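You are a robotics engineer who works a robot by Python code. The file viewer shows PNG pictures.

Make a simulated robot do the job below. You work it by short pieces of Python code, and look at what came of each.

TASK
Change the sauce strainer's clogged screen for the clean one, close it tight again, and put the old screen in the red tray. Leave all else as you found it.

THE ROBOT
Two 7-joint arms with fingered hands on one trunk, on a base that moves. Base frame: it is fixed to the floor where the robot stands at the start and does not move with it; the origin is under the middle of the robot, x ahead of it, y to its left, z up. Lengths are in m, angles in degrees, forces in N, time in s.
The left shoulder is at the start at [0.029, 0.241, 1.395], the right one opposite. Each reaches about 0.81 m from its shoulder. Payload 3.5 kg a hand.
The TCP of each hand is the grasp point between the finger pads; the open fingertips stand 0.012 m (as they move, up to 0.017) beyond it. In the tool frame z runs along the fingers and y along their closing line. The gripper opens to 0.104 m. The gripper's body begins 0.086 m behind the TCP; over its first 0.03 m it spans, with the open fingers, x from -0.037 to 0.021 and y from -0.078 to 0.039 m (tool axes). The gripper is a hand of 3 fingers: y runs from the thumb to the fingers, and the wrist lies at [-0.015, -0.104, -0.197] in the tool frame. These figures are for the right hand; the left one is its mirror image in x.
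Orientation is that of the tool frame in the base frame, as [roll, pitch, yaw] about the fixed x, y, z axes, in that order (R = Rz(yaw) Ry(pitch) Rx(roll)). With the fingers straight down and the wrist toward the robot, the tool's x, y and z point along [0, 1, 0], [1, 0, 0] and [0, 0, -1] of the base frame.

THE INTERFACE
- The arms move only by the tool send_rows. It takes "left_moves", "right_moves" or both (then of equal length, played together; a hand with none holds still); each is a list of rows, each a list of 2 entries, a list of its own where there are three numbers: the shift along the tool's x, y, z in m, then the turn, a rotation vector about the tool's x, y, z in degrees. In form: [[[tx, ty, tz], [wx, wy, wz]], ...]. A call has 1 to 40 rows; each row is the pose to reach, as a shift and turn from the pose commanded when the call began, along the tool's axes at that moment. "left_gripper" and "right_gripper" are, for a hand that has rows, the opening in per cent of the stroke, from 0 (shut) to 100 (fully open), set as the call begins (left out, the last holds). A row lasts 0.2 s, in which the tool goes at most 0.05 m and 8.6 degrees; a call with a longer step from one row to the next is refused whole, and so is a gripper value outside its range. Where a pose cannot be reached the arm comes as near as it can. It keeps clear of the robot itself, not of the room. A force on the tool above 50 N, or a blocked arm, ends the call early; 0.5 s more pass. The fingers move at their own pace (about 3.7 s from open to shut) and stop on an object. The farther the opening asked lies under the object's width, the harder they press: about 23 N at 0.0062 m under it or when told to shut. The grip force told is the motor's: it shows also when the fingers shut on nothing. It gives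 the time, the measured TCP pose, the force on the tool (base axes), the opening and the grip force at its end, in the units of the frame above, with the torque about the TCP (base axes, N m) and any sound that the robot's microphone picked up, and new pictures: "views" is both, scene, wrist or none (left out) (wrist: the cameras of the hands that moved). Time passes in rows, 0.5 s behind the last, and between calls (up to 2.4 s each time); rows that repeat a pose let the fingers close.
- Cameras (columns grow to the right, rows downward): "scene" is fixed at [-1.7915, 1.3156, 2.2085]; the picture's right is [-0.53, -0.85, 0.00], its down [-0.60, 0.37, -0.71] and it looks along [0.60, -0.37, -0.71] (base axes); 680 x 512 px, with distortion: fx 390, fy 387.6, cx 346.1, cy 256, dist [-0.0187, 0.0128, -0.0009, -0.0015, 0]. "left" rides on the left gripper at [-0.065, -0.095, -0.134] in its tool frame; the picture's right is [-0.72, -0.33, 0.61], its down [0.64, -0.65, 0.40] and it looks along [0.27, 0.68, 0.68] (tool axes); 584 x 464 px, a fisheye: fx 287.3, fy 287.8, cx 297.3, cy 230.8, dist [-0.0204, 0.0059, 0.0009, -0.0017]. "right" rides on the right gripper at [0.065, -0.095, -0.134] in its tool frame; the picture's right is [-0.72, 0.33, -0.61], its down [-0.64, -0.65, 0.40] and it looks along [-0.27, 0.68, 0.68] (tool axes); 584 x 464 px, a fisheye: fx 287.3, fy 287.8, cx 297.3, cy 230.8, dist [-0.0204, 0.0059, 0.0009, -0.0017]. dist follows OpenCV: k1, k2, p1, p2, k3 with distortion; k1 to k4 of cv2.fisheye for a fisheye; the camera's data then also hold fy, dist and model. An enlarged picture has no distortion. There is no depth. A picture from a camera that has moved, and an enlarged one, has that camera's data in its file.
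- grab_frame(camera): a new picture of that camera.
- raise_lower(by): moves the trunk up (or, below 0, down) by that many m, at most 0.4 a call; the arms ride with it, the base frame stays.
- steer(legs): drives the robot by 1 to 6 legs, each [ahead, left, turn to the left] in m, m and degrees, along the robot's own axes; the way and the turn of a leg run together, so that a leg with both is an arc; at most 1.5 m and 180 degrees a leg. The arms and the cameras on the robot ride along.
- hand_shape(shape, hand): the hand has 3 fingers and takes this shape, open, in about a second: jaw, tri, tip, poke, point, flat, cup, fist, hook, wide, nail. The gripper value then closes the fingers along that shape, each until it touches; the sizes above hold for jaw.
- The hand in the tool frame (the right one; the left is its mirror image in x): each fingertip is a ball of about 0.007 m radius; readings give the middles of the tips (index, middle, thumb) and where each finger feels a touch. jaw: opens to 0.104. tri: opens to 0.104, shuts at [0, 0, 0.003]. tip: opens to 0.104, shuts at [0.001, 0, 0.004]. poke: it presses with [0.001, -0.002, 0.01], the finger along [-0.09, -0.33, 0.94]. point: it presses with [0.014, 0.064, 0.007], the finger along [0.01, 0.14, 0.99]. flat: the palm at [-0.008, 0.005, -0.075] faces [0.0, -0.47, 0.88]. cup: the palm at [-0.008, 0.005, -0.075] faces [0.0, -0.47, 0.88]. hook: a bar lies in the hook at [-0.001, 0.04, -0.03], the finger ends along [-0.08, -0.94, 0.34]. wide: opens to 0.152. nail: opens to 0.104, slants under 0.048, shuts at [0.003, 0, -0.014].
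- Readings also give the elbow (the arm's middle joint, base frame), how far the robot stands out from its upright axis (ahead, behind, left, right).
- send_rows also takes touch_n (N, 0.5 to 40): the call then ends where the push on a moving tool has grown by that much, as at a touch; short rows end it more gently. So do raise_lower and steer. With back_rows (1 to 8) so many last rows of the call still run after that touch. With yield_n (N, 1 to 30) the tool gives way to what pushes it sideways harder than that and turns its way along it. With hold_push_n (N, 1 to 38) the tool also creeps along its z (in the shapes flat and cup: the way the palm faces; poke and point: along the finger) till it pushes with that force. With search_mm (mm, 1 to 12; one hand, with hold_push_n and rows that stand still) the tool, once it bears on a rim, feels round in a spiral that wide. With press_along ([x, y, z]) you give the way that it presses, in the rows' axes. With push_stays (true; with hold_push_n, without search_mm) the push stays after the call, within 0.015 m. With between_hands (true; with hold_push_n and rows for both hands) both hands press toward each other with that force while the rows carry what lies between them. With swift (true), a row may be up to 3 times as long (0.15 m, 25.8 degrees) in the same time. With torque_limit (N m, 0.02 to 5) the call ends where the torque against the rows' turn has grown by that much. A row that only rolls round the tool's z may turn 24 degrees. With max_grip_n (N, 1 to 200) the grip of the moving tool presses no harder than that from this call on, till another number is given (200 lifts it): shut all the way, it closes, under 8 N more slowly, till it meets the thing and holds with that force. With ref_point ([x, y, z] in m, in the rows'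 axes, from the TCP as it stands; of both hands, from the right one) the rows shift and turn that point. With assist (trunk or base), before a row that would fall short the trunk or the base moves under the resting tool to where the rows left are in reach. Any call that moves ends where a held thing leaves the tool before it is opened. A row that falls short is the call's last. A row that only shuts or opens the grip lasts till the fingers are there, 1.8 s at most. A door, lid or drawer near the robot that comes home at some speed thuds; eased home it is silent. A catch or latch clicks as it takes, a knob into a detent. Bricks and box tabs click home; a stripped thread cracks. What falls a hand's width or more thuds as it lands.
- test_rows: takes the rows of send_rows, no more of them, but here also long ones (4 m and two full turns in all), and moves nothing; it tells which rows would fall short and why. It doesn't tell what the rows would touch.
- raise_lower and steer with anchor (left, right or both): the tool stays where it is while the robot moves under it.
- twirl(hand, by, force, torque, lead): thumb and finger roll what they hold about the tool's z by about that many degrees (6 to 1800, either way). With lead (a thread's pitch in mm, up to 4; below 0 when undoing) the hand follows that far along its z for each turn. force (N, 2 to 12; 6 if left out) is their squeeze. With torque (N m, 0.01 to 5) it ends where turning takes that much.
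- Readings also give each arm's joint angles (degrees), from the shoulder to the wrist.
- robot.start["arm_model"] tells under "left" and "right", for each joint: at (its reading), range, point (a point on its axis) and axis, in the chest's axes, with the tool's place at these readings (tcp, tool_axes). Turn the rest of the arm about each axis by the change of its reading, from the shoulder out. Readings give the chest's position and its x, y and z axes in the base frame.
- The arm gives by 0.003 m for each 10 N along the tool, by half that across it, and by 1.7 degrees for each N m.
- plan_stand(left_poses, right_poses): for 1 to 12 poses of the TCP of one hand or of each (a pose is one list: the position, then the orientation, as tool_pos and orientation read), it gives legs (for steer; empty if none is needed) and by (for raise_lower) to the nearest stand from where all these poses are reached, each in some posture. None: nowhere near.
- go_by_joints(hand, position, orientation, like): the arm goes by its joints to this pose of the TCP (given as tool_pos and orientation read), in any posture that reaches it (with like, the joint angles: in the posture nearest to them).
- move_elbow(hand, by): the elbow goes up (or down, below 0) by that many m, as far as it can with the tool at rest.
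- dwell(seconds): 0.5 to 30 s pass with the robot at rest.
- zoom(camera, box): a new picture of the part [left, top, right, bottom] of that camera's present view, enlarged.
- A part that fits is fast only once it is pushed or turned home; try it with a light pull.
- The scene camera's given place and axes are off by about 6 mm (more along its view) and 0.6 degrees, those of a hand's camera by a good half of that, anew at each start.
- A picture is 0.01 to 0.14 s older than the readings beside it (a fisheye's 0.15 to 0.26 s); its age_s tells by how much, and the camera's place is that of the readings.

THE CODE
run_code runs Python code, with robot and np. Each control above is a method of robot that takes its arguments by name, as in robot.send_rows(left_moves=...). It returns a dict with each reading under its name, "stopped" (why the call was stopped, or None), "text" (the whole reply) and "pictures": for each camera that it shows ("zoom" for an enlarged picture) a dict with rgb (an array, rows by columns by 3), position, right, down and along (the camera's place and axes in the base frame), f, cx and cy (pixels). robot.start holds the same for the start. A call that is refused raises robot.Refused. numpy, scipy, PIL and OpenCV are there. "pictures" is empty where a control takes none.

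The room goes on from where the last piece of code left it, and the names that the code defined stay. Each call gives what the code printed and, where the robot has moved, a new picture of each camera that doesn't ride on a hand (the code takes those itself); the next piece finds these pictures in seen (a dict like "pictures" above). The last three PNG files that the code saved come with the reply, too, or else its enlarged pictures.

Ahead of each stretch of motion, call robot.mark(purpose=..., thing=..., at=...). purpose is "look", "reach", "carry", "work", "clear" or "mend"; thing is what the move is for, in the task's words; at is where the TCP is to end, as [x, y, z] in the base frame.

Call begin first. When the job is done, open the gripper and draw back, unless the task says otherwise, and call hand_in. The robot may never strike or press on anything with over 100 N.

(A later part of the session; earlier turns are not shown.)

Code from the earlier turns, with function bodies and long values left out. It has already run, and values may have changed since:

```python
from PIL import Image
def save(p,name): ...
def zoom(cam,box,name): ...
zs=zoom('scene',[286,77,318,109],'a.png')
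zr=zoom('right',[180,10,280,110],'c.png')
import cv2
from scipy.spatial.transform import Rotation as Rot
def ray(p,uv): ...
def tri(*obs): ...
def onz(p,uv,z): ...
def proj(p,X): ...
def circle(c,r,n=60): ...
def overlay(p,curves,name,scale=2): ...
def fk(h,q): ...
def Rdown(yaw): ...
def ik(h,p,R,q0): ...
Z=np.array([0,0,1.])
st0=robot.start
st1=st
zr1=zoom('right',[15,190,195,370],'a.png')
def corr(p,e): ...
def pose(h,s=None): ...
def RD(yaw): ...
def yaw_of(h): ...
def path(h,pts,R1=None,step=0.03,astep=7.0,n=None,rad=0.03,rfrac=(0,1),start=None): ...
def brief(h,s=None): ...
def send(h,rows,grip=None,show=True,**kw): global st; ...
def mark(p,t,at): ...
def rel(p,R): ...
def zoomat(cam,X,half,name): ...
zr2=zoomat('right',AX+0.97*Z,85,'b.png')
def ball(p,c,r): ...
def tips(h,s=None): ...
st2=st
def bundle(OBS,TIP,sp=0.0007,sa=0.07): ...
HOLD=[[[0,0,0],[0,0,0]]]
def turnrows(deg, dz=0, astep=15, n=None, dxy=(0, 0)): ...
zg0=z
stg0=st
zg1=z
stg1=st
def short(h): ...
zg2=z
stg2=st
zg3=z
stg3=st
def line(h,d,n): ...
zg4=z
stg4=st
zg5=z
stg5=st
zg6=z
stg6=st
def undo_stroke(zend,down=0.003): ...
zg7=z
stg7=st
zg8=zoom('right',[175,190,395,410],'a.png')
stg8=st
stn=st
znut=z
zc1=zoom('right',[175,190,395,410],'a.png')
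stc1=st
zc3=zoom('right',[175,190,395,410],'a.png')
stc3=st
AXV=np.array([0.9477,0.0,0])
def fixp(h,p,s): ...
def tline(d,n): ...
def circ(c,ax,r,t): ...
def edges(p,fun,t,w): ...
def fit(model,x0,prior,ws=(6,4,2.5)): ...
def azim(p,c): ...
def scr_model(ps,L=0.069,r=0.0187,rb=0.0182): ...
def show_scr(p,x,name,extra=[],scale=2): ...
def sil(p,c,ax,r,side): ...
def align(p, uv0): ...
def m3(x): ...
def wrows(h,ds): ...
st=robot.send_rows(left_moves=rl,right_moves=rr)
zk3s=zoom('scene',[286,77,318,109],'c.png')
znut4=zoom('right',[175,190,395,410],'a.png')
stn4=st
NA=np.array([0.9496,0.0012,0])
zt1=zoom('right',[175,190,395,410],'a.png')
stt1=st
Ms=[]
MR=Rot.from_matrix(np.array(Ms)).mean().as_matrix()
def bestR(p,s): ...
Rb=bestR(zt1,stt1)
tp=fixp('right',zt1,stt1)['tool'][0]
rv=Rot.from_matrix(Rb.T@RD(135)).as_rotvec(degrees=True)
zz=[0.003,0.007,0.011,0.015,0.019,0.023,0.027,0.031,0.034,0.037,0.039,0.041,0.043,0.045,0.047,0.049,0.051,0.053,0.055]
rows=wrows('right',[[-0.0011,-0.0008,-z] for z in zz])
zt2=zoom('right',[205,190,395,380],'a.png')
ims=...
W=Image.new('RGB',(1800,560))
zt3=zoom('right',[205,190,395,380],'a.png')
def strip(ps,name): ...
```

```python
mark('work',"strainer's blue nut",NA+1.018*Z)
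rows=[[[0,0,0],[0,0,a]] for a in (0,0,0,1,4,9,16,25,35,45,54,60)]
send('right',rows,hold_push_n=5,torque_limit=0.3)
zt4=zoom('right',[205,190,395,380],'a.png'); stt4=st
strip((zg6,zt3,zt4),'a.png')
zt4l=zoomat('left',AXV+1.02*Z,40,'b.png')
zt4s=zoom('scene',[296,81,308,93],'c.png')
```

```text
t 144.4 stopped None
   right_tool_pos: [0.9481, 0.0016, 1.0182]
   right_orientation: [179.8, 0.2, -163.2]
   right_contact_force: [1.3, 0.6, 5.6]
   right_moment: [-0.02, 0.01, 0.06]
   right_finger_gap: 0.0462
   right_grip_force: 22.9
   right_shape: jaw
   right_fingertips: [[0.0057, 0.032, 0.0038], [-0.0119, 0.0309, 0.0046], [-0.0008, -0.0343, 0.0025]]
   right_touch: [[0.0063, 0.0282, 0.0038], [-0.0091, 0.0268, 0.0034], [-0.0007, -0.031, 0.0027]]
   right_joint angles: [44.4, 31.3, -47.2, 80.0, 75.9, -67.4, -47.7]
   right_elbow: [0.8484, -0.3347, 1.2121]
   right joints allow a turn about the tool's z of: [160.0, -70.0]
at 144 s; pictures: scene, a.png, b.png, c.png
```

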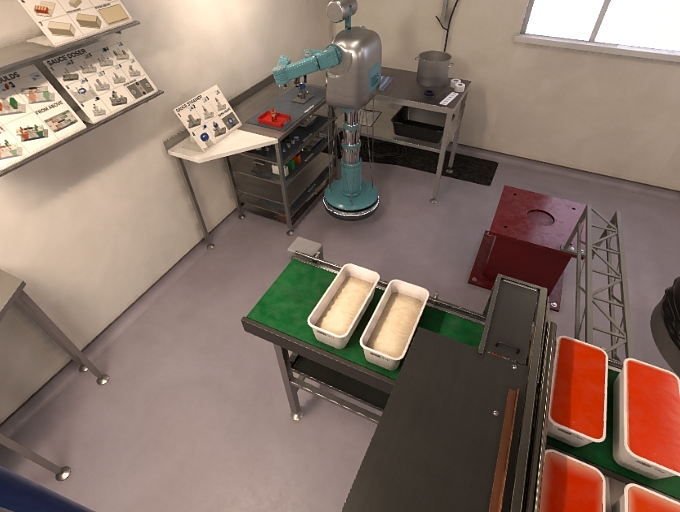

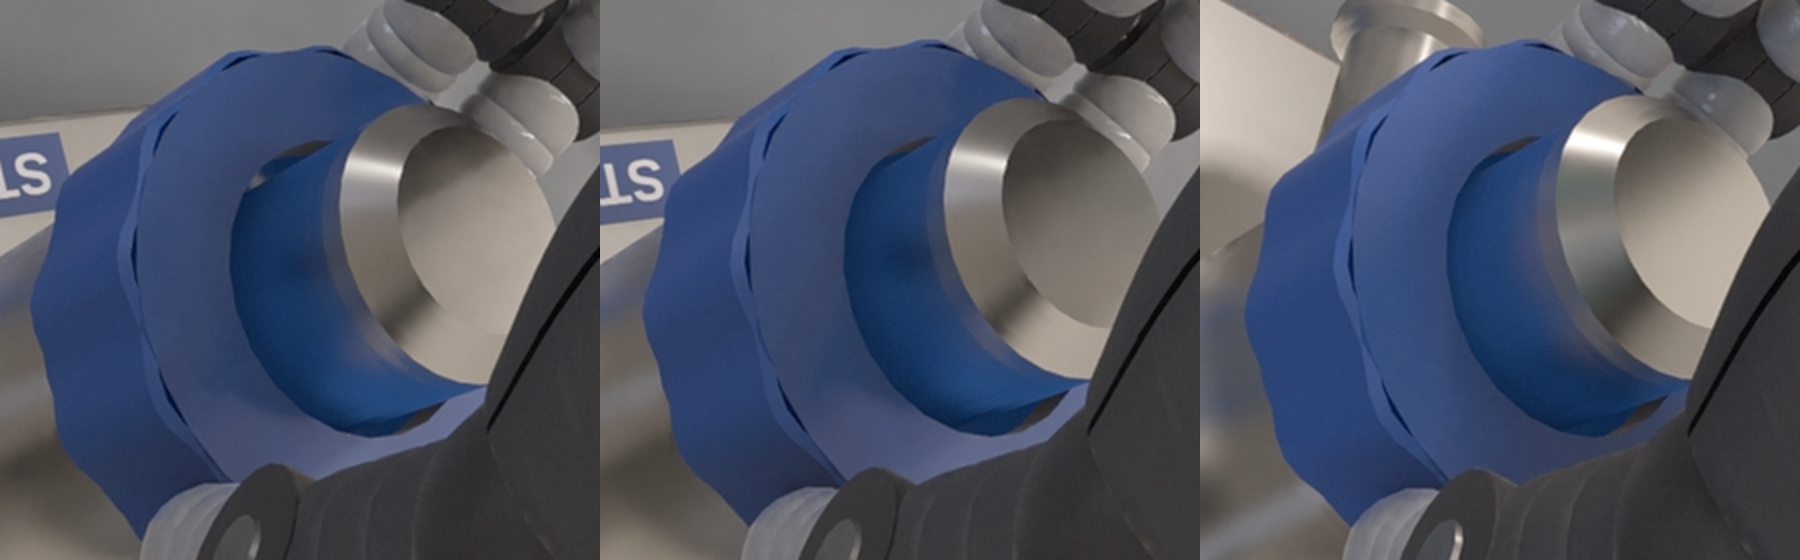

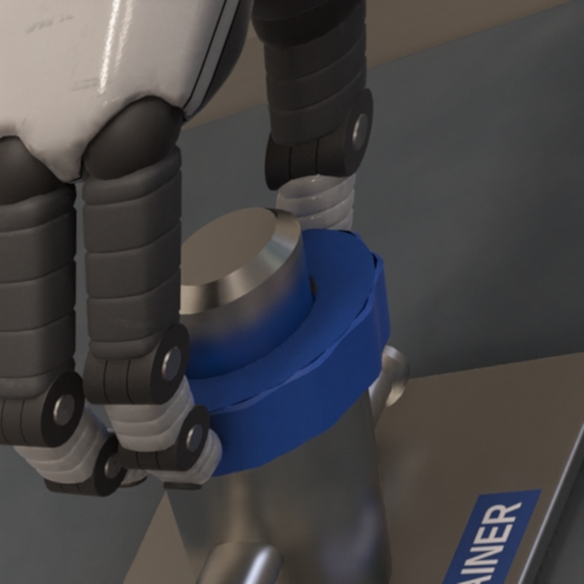

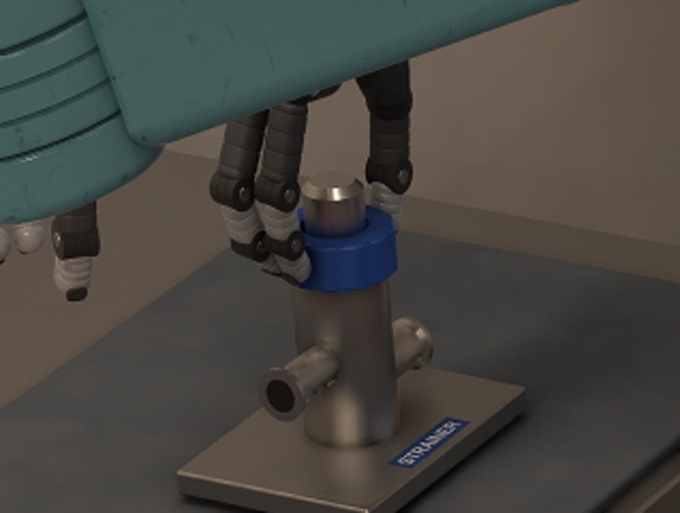

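```python
send('right',turnrows(-120,0,astep=14),hold_push_n=4,torque_limit=0.3,show=False); short('right')
zt5=zoom('right',[205,190,395,380],'a.png'); stt5=st
strip((zg5,zt4,zt5),'a.png')
zt5l=zoomat('left',AXV+1.02*Z,40,'b.png')
zt5s=zoom('scene',[296,81,308,93],'c.png')
```

```text
t 146.8 None pos [0.9505, -0.0011, 1.0161] rp [-179.9, 0.2] yaw -44.7 F [1.2, -1.2, 3.3] None M [-0.03, -0.02, 0.07] gap 0.0462 22.7 []
at 147 s; pictures: scene, a.png, b.png, c.png
```

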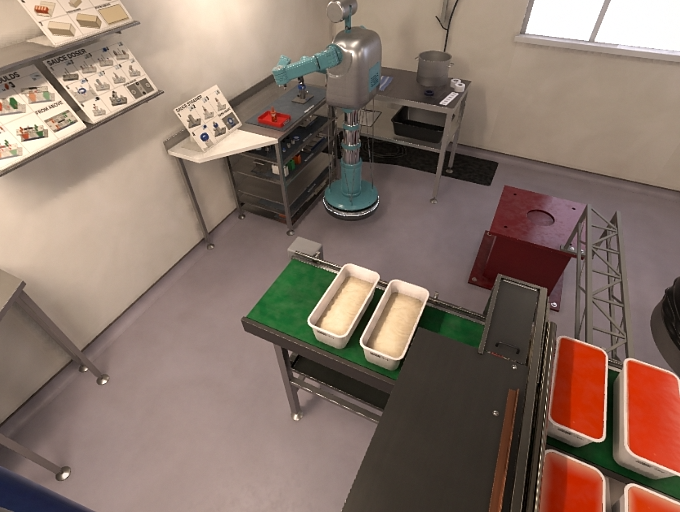

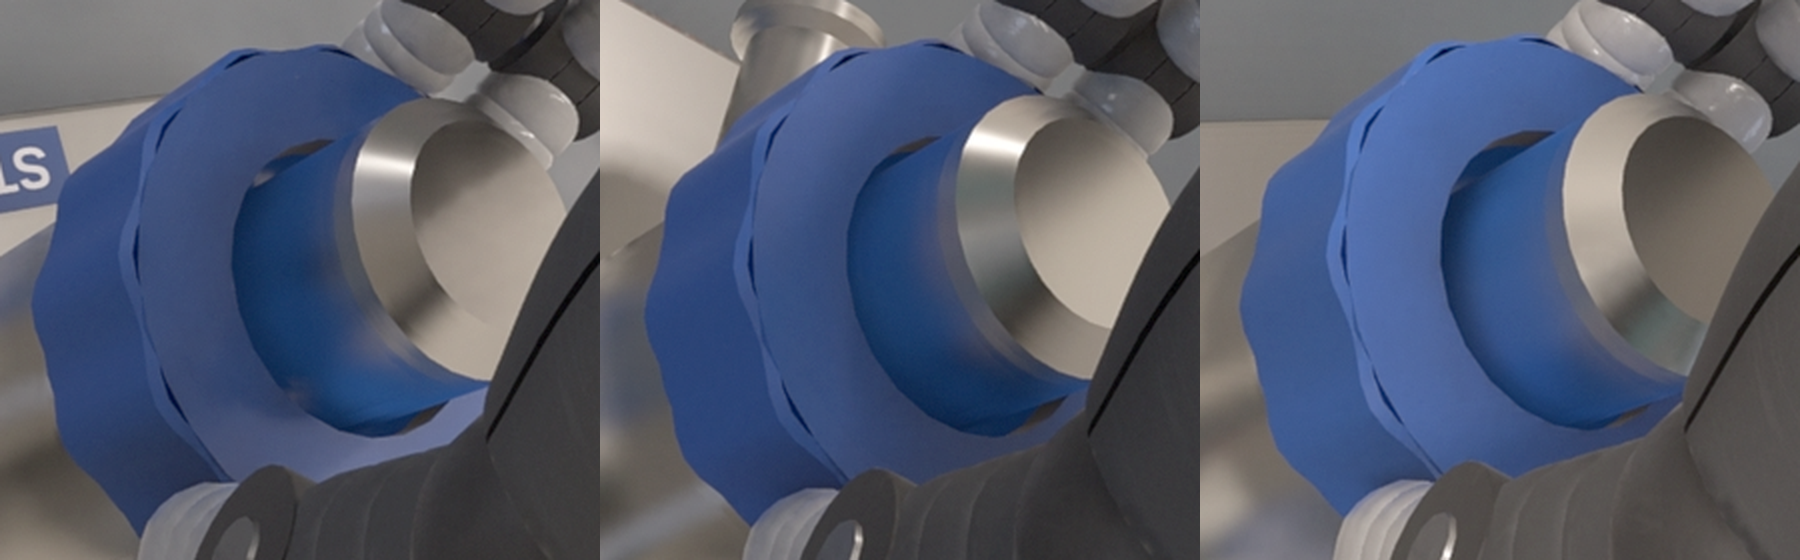

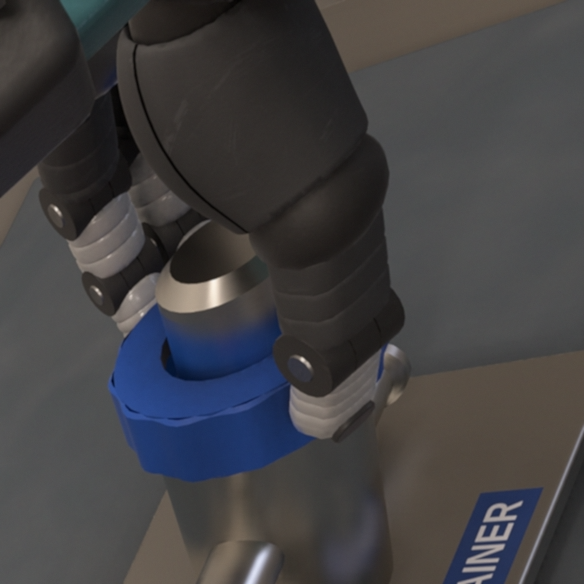

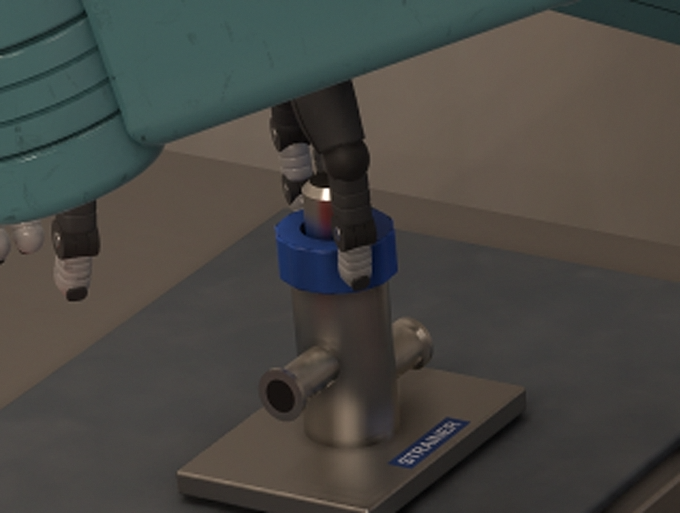

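```python
zs_=[]
def do_stroke(up,tl=0.3,astep=16):
    mark('work',"strainer's blue nut",NA+(st['right_tool_pos'][2]-0.0015)*Z)
    send('right',HOLD+turnrows(180,up,astep=20),grip=68,show=False); short('right')
    if st['stopped']: return False
    send('right',HOLD+turnrows(-180,-0.0015,astep=astep),grip=30,show=False,torque_limit=tl); short('right')
    zs_.append(zoom('right',[205,190,395,380],'a.png'))
    return st['stopped'] is None and np.linalg.norm(st['right_contact_force'])<9
for up in (0.0015,0,0):
    if not do_stroke(up): break
strip(zs_,'a.png')
zt6l=zoomat('left',AXV+1.02*Z,40,'b.png')
zt6s=zoom('scene',[286,77,318,109],'c.png')
```

```text
t 150.8 None pos [0.948, 0.0004, 1.0159] rp [179.6, 0.2] yaw 135.0 F [-0.7, 0.3, -0.7] None M [-0.02, 0.03, 0.01] gap 0.0723 0.2 []
t 154.7 None pos [0.951, -0.0014, 1.0148] rp [179.9, -0.6] yaw -45.0 F [2.5, 1.2, 0.0] None M [0.0, 0.03, 0.05] gap 0.0461 22.9 []
t 158.4 None pos [0.9501, 0.0005, 1.0146] rp [180.0, 0.1] yaw 135.2 F [0.4, 0.8, 0.0] None M [-0.02, 0.01, -0.01] gap 0.0741 0.1 []
t 162.3 None pos [0.9496, -0.0014, 1.0125] rp [-179.8, -0.1] yaw -44.7 F [0.4, -1.3, -0.3] None M [-0.02, 0.01, 0.05] gap 0.0467 23.6 []
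t 165.9 None pos [0.9491, 0.0004, 1.0122] rp [179.4, 0.0] yaw 135.2 F [0.1, 0.0, -0.3] None M [-0.01, -0.01, -0.01] gap 0.0734 0.0 []
t 169.8 None pos [0.9503, -0.0002, 1.011] rp [179.9, -0.2] yaw -44.8 F [2.6, -0.4, 0.8] None M [-0.05, -0.09, 0.05] gap 0.0453 22.8 []
at 170 s; pictures: scene, a.png, b.png, c.png
```

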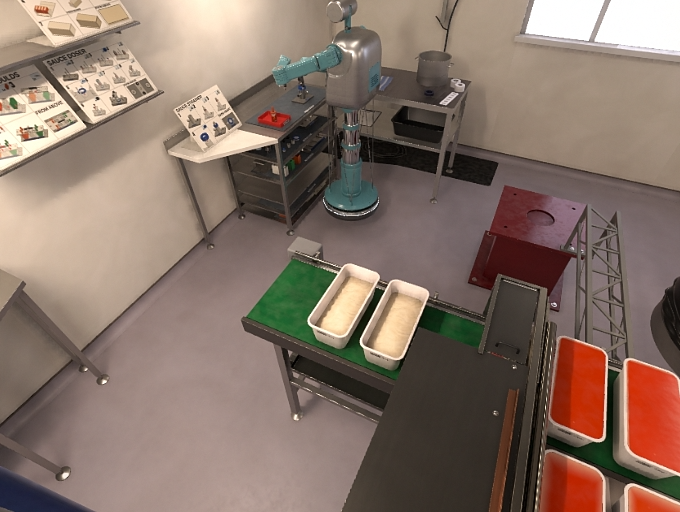

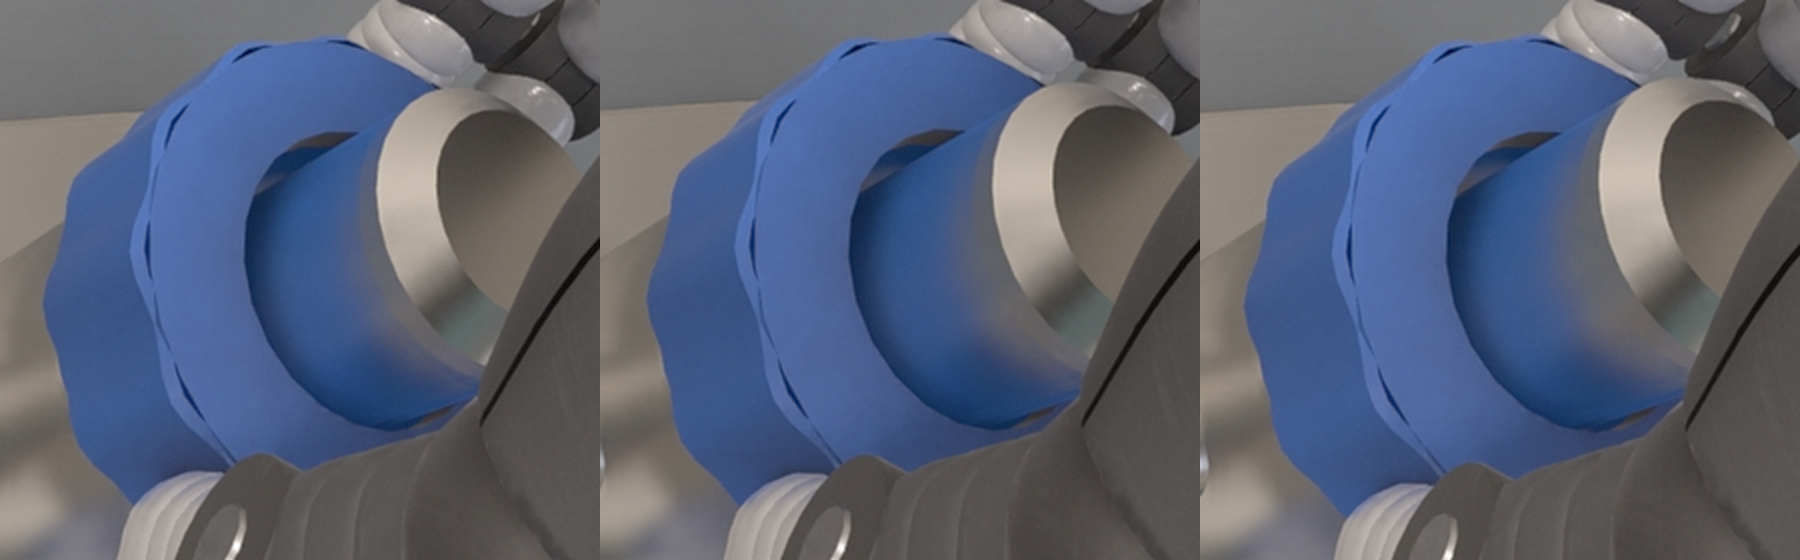

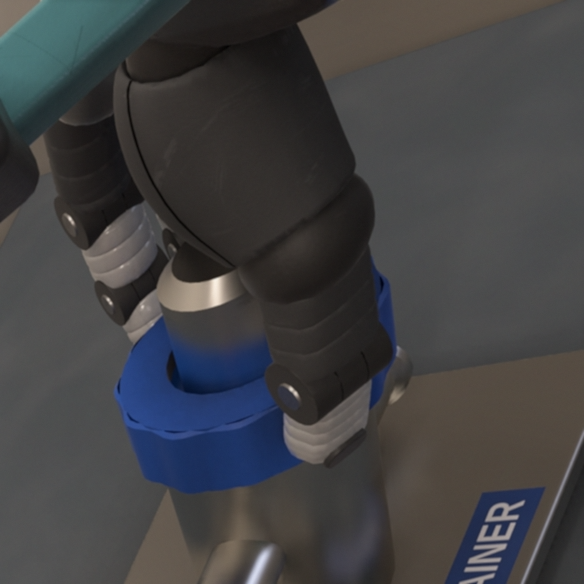

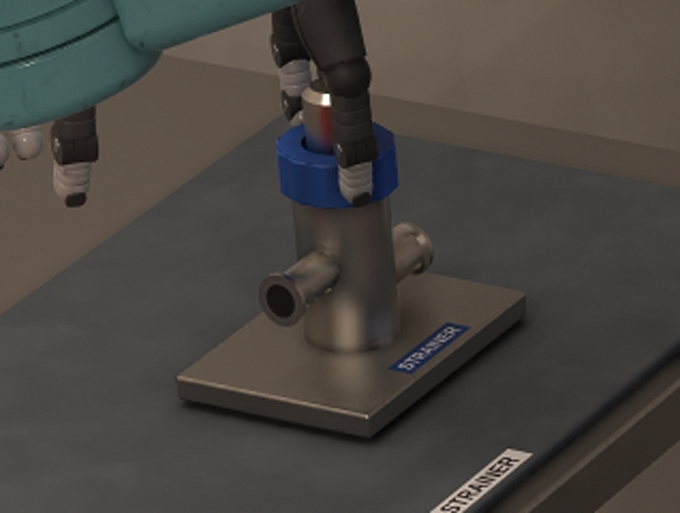

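```python
zs_=[]
if do_stroke(0.0012): do_stroke(0.0003,tl=0.3,astep=9)
strip([zg0]+zs_,'a.png')
zt7l=zoomat('left',AXV+1.02*Z,40,'b.png')
zt7s=zoom('scene',[286,77,318,109],'c.png')
```

```text
t 173.4 None pos [0.9496, -0.0003, 1.0128] rp [179.7, 0.3] yaw 134.9 F [0.2, -0.1, -0.3] None M [-0.03, 0.01, 0.01] gap 0.0734 0.1 []
t 177.2 None pos [0.9495, -0.0013, 1.0108] rp [-179.8, -0.2] yaw -44.9 F [2.1, 0.8, -0.2] None M [-0.02, -0.03, 0.07] gap 0.0466 23.8 []
t 180.9 None pos [0.9473, -0.002, 1.0113] rp [179.6, 0.0] yaw 135.1 F [-0.1, -0.6, -0.7] None M [0.04, -0.01, -0.02] gap 0.0736 0.1 []
t 186.3 None pos [0.9504, -0.0006, 1.0097] rp [179.9, -0.2] yaw -45.0 F [2.2, 1.4, -0.2] None M [0.01, -0.07, 0.04] gap 0.0461 23.0 []
at 186 s; pictures: scene, a.png, b.png, c.png
```

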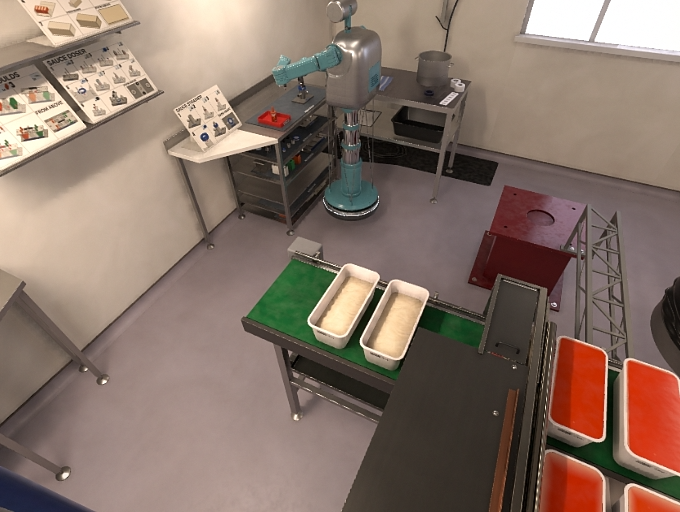

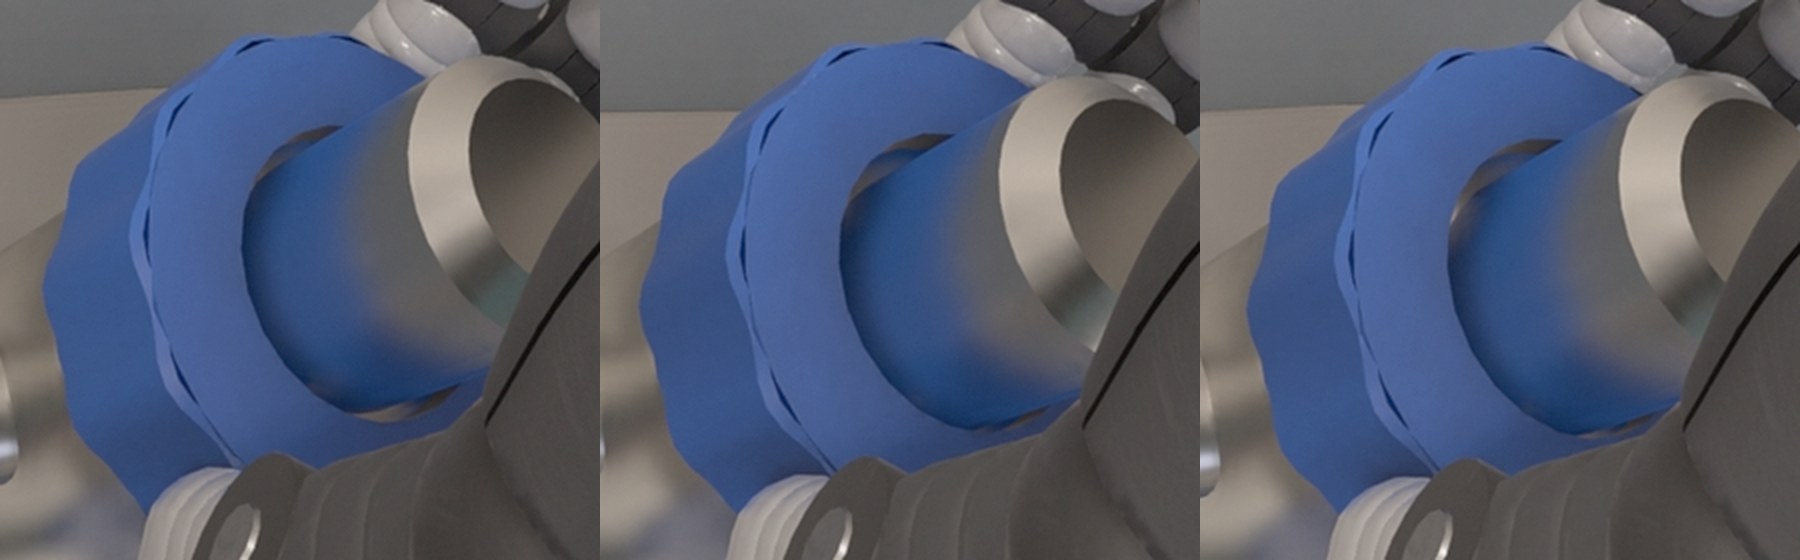

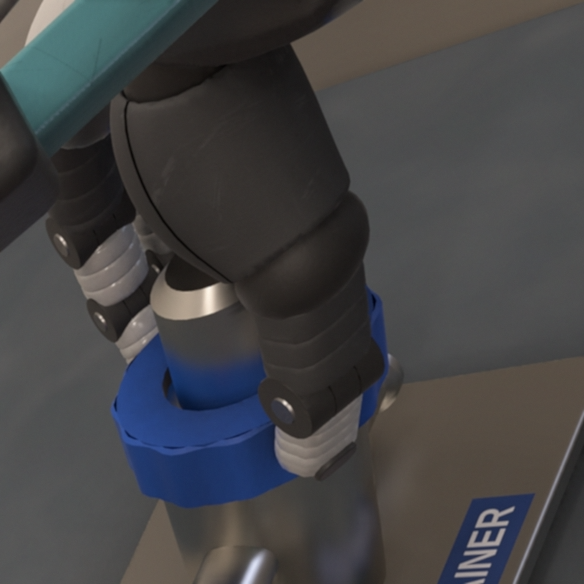

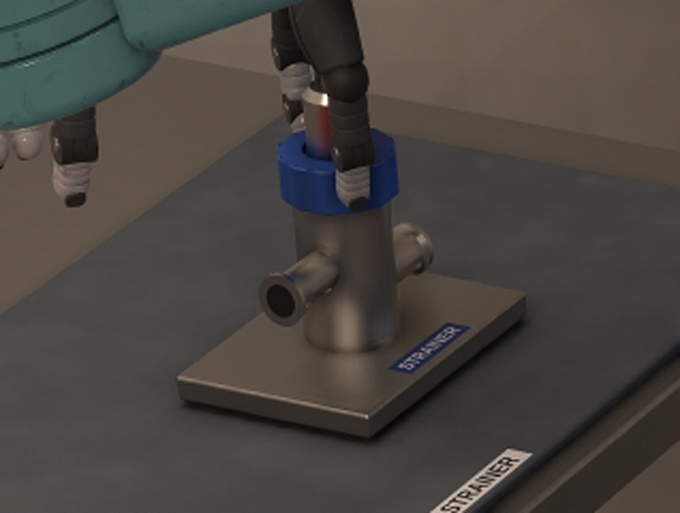

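```python
mark('work',"strainer's blue nut",NA+1.009*Z)
send('right',HOLD+turnrows(120,0,astep=20),grip=68,show=False); short('right')
send('right',HOLD+turnrows(-120,-0.001,astep=4),grip=0,show=False,torque_limit=0.5); short('right')
zt8=zoom('right',[205,190,395,380],'a.png')
strip([zg0,zs_[-1],zt8],'a.png')
zt8l=zoomat('left',AXV+1.02*Z,40,'b.png')
zt8s=zoom('scene',[286,77,318,109],'c.png')
```

```text
t 189.2 None pos [0.9487, -0.0008, 1.0101] rp [179.9, -0.1] yaw 75.2 F [-0.5, -0.2, -0.1] None M [0.01, 0.01, -0.02] gap 0.0729 0.1 []
t 193.5 stopped in row 11 (right hand): the torque grew by the amount asked; the commanded pose is now the measured one pos [0.9487, 0.0004, 1.0107] rp [179.9, -0.1] yaw 43.7 F [2.1, 0.5, 0.1] None M [-0.08, 0.04, 0.47] gap 0.0464 22.8 ['stopped in row 11 (right hand): the torque grew by the amount asked; the commanded pose is now the measured one']
at 193 s; pictures: scene, a.png, b.png, c.png
```

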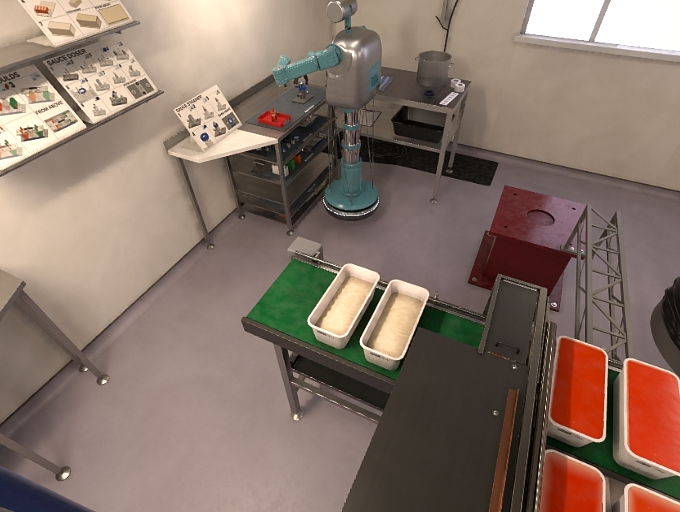

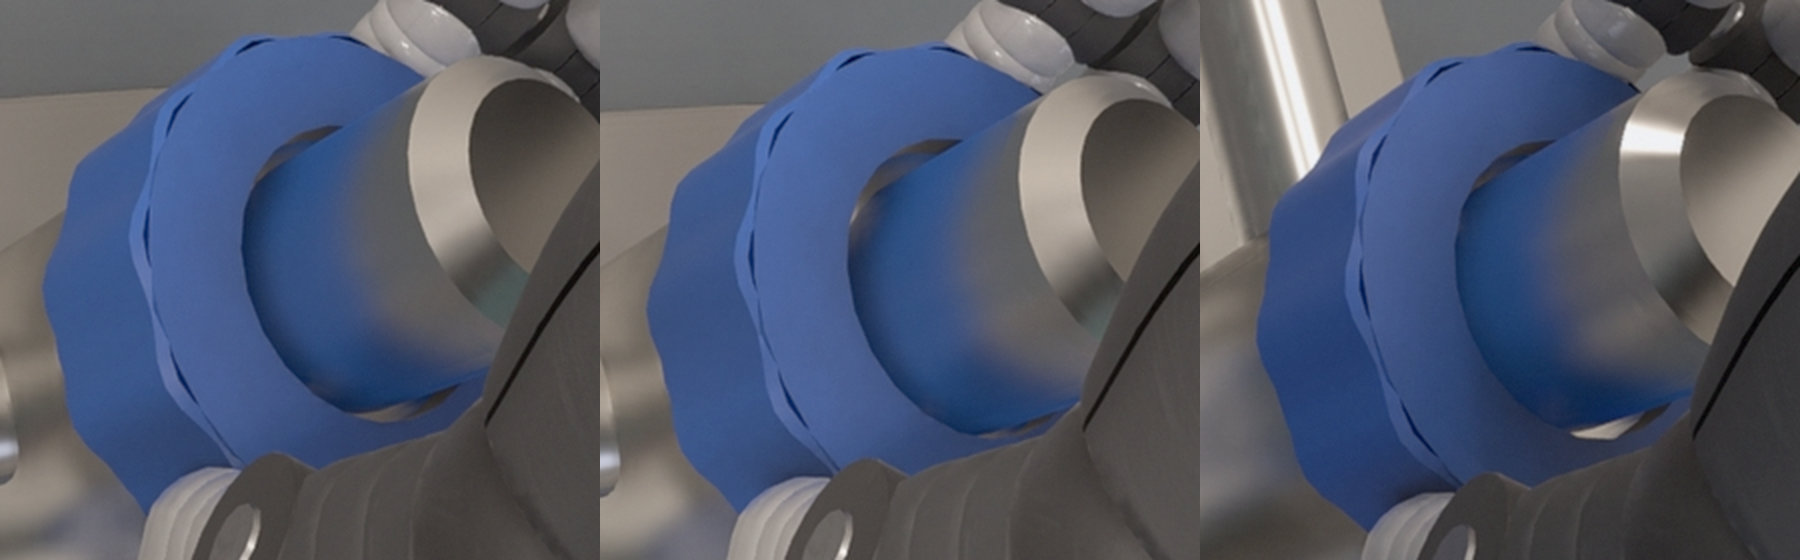

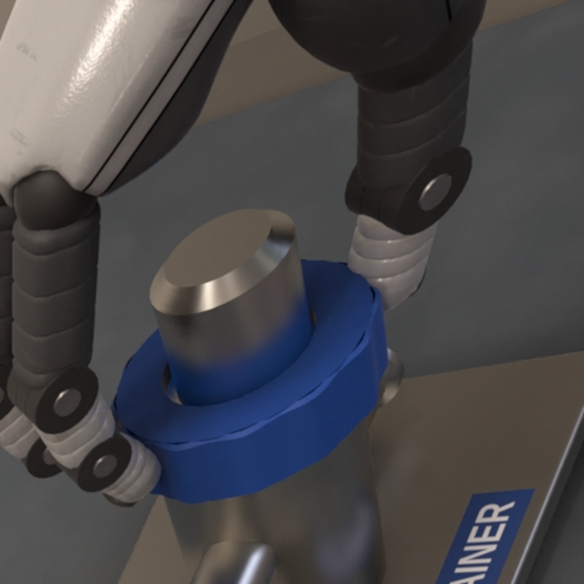

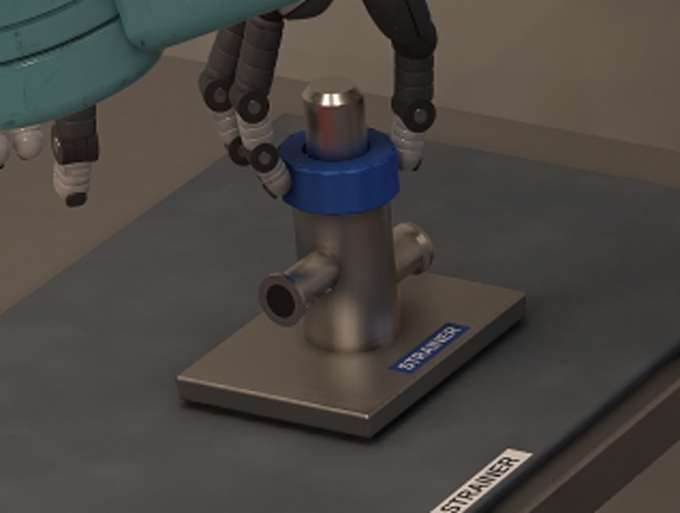

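```python
def diffpic(p1,p2,name,box=(150,60,560,450)):
    a_=cv2.cvtColor(p1['rgb'],cv2.COLOR_RGB2GRAY); b_=cv2.cvtColor(p2['rgb'],cv2.COLOR_RGB2GRAY)
    im=Image.fromarray(np.clip(np.stack([a_,b_,b_],-1)*1.6,0,255).astype(np.uint8)).crop(box); im.resize((im.width*3,im.height*3),Image.LANCZOS).save(name)
diffpic(zs,zt8s,'a.png'); diffpic(zk3s,zt8s,'b.png')
```

```text
at 193 s; pictures: a.png, b.png
```

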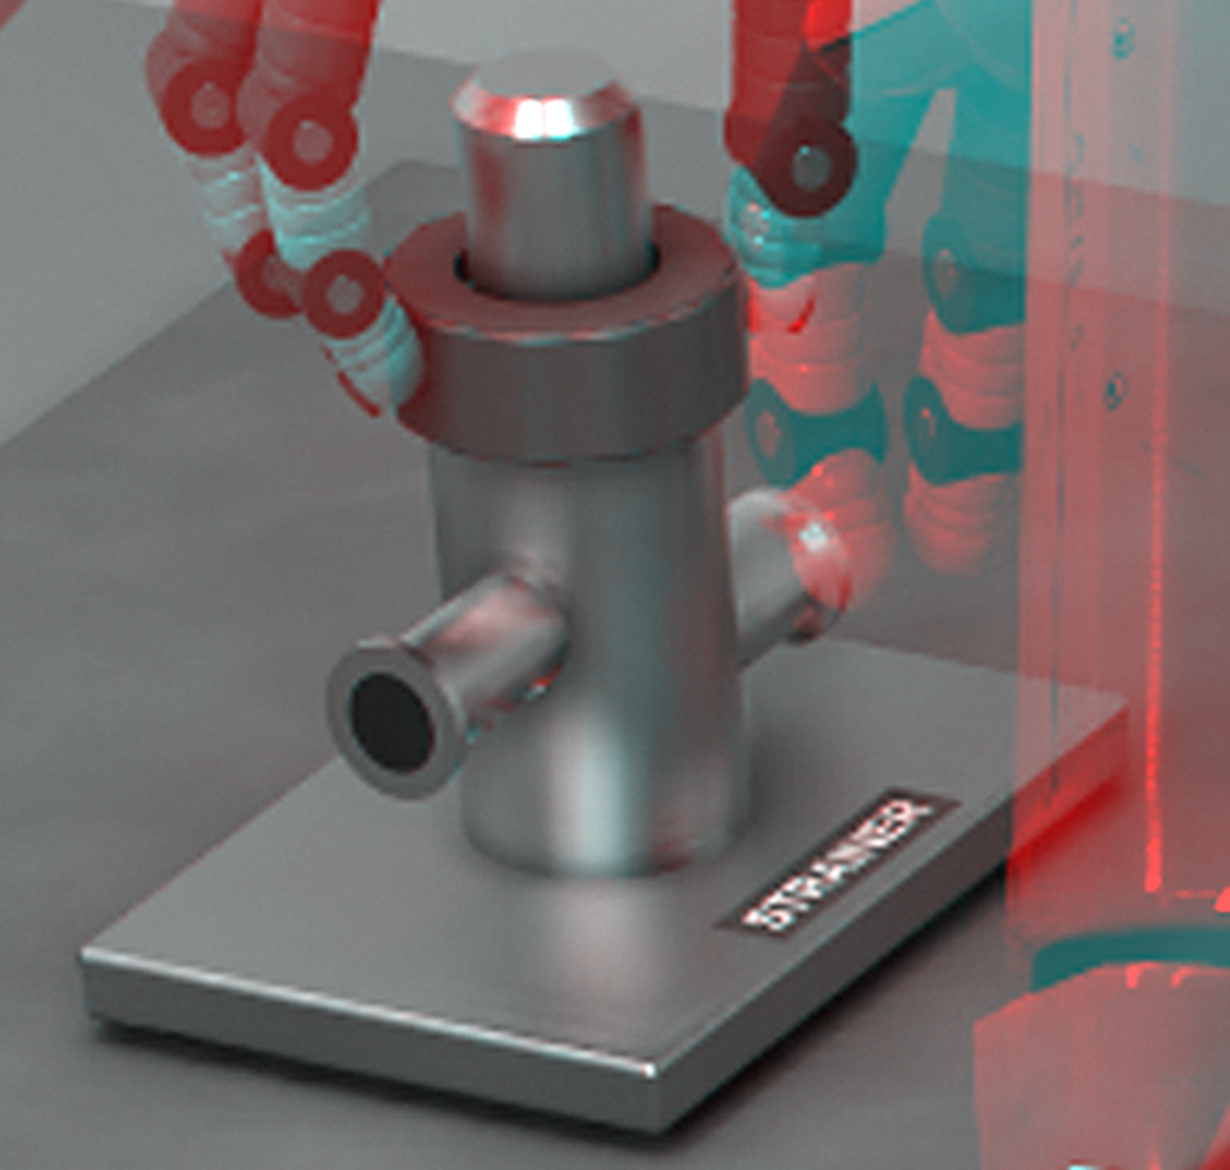

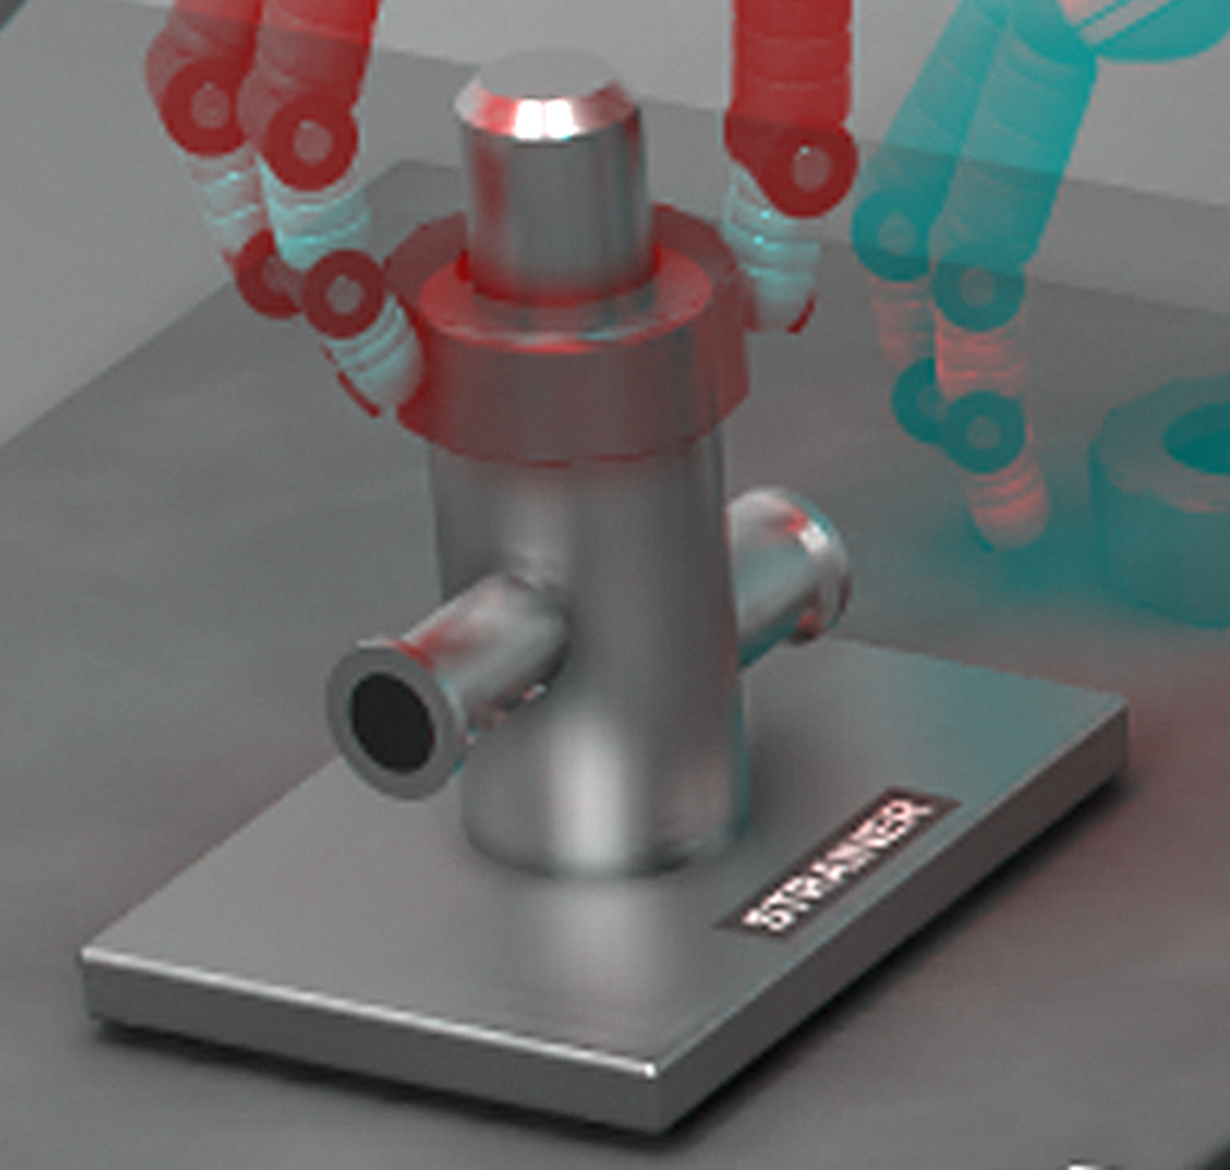

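```python
send('right',turnrows(-16,0,astep=2),show=False,torque_limit=0.35); short('right')
zt9=zoom('right',[205,190,395,380],'a.png')
strip([zg0,zt8,zt9],'a.png')
zt9l=zoomat('left',AXV+1.02*Z,40,'b.png')
zt9s=zoom('scene',[286,77,318,109],'c.png')
diffpic(zt8l,zt9l,'b.png',box=(60,180,440,560))
```

```text
t 195.3 stopped in row 5 (right hand): the torque grew by the amount asked; the commanded pose is now the measured one pos [0.9505, -0.0002, 1.0109] rp [180.0, -0.1] yaw 37.6 F [3.4, 0.4, -0.7] None M [0.0, 0.0, 0.79] gap 0.0458 22.7 ['stopped in row 5 (right hand): the torque grew by the amount asked; the commanded pose is now the measured one']
at 195 s; pictures: scene, a.png, c.png, b.png
```

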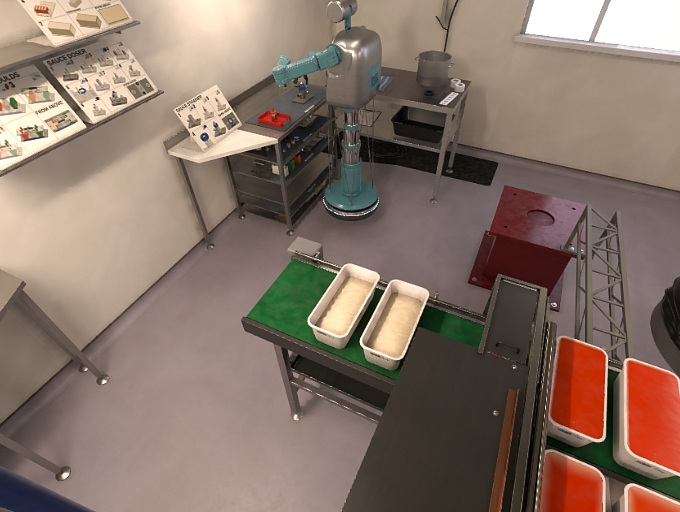

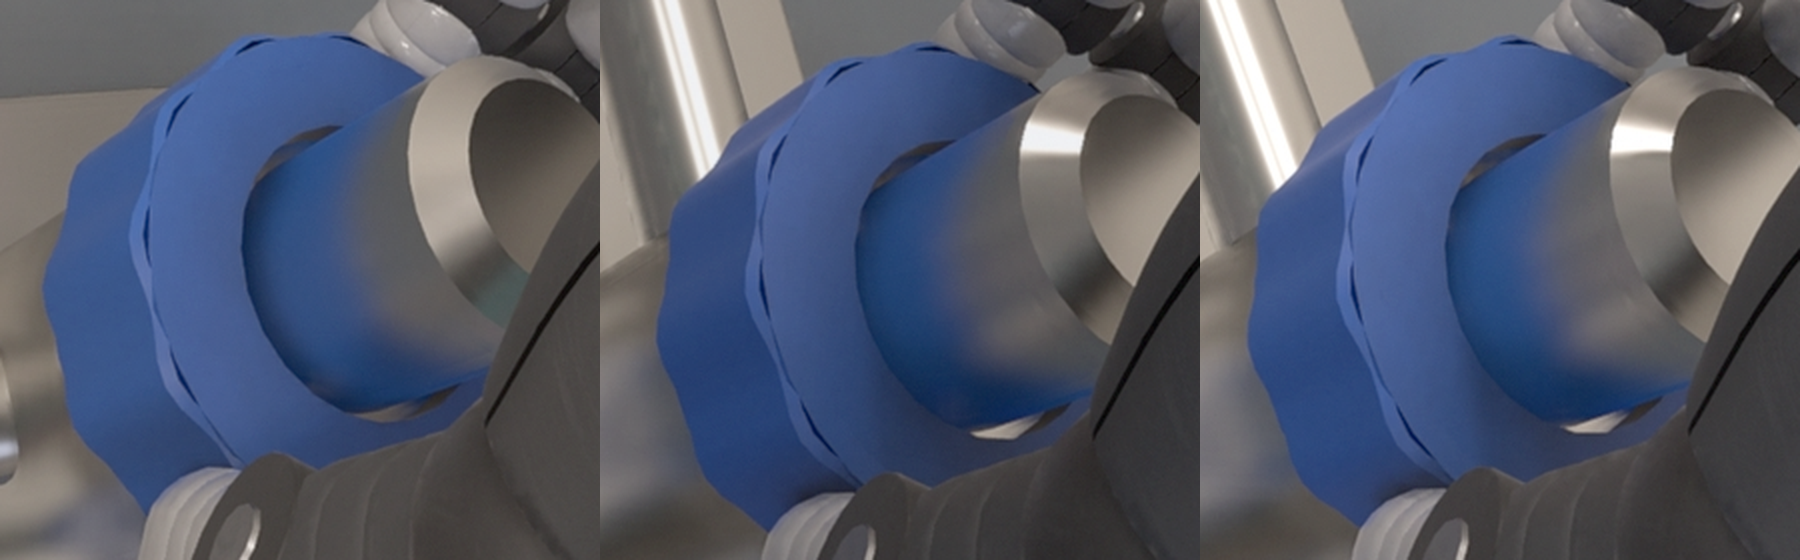

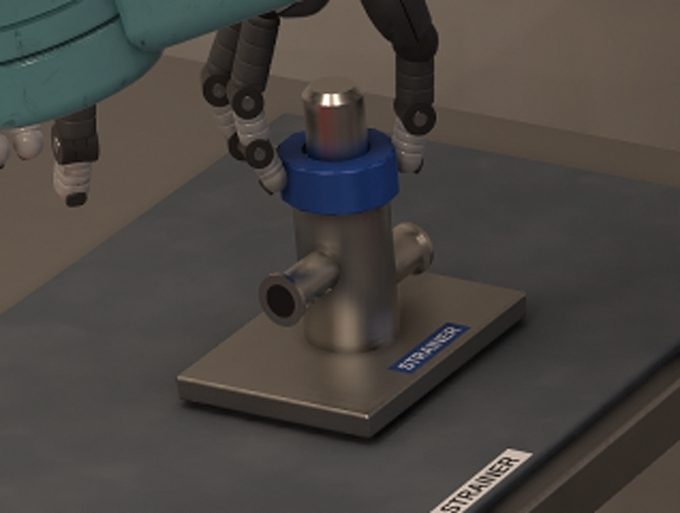

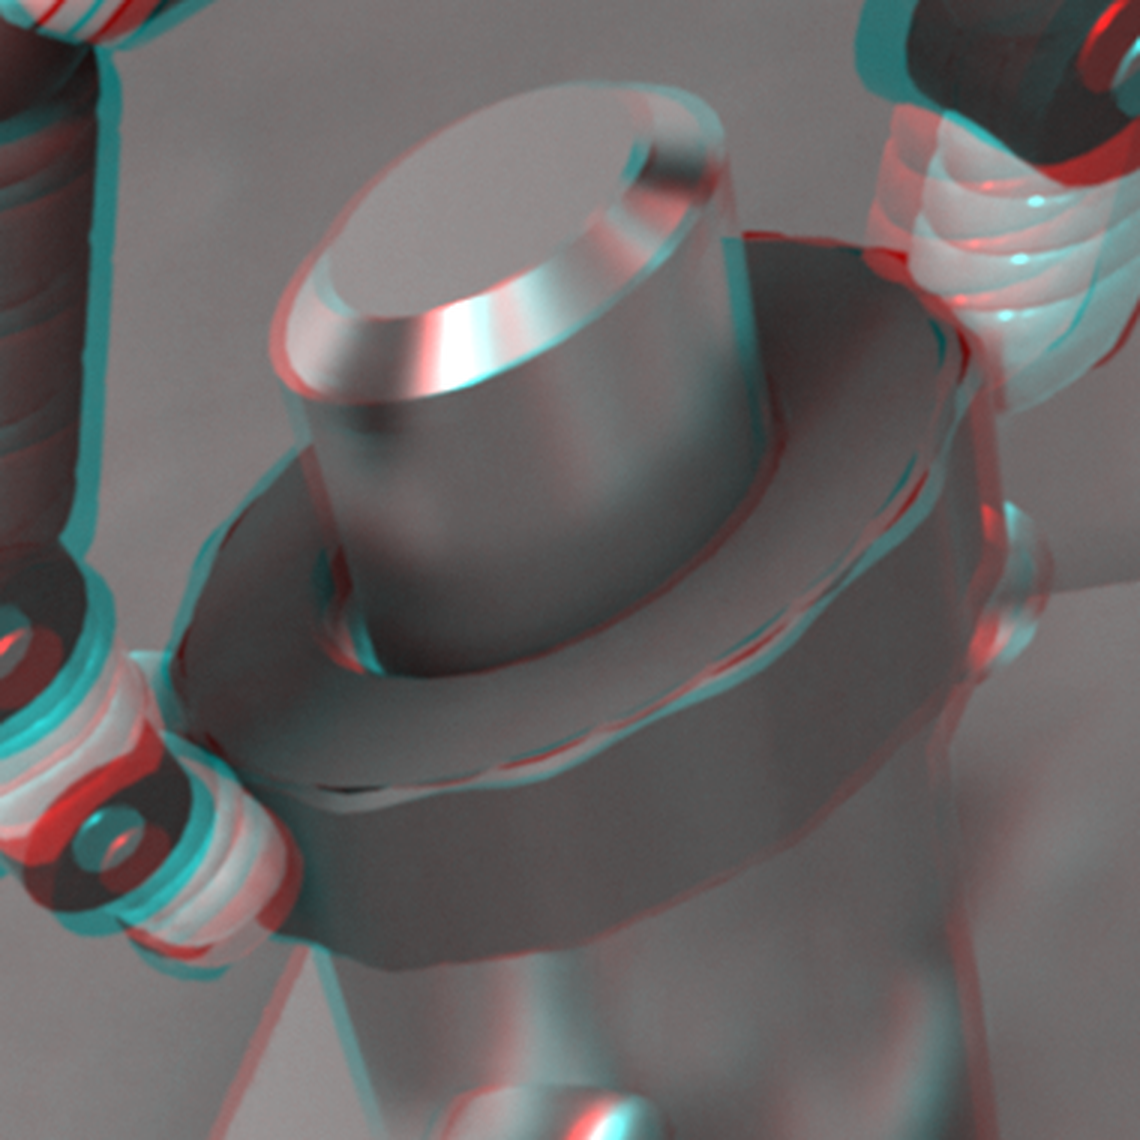

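```python
def blue_edges(p):
    im=p['rgb'].astype(float); bl=im[...,2]-im[...,0]; out=[]
    for cols,(y0,y1),sg in ((range(305,372),(198,226),1),(list(range(290,300))+list(range(368,384)),(120,146),-1)):
        e=[]
        for u in cols:
            pr=bl[y0:y1,u][::sg]; hi=pr[:4].mean(); lo=pr[-4:].mean(); w=((pr-lo)/(hi-lo)).sum()
            e.append(y0+w if sg==1 else y1-w)
        out.append(round(float(np.mean(e)),2))
    return out
for n,p in (('start',zs),('-390',zt6s),('-30',zt7s),('0.47',zt8s),('0.79',zt9s)): print(n,blue_edges(p))
```

```text
start [212.97, 128.95]
-390 [211.77, 134.23]
-30 [173.58, 127.77]
0.47 [213.53, 131.18]
0.79 [213.76, 130.64]
at 195 s; pictures: none, as the robot has not moved
```

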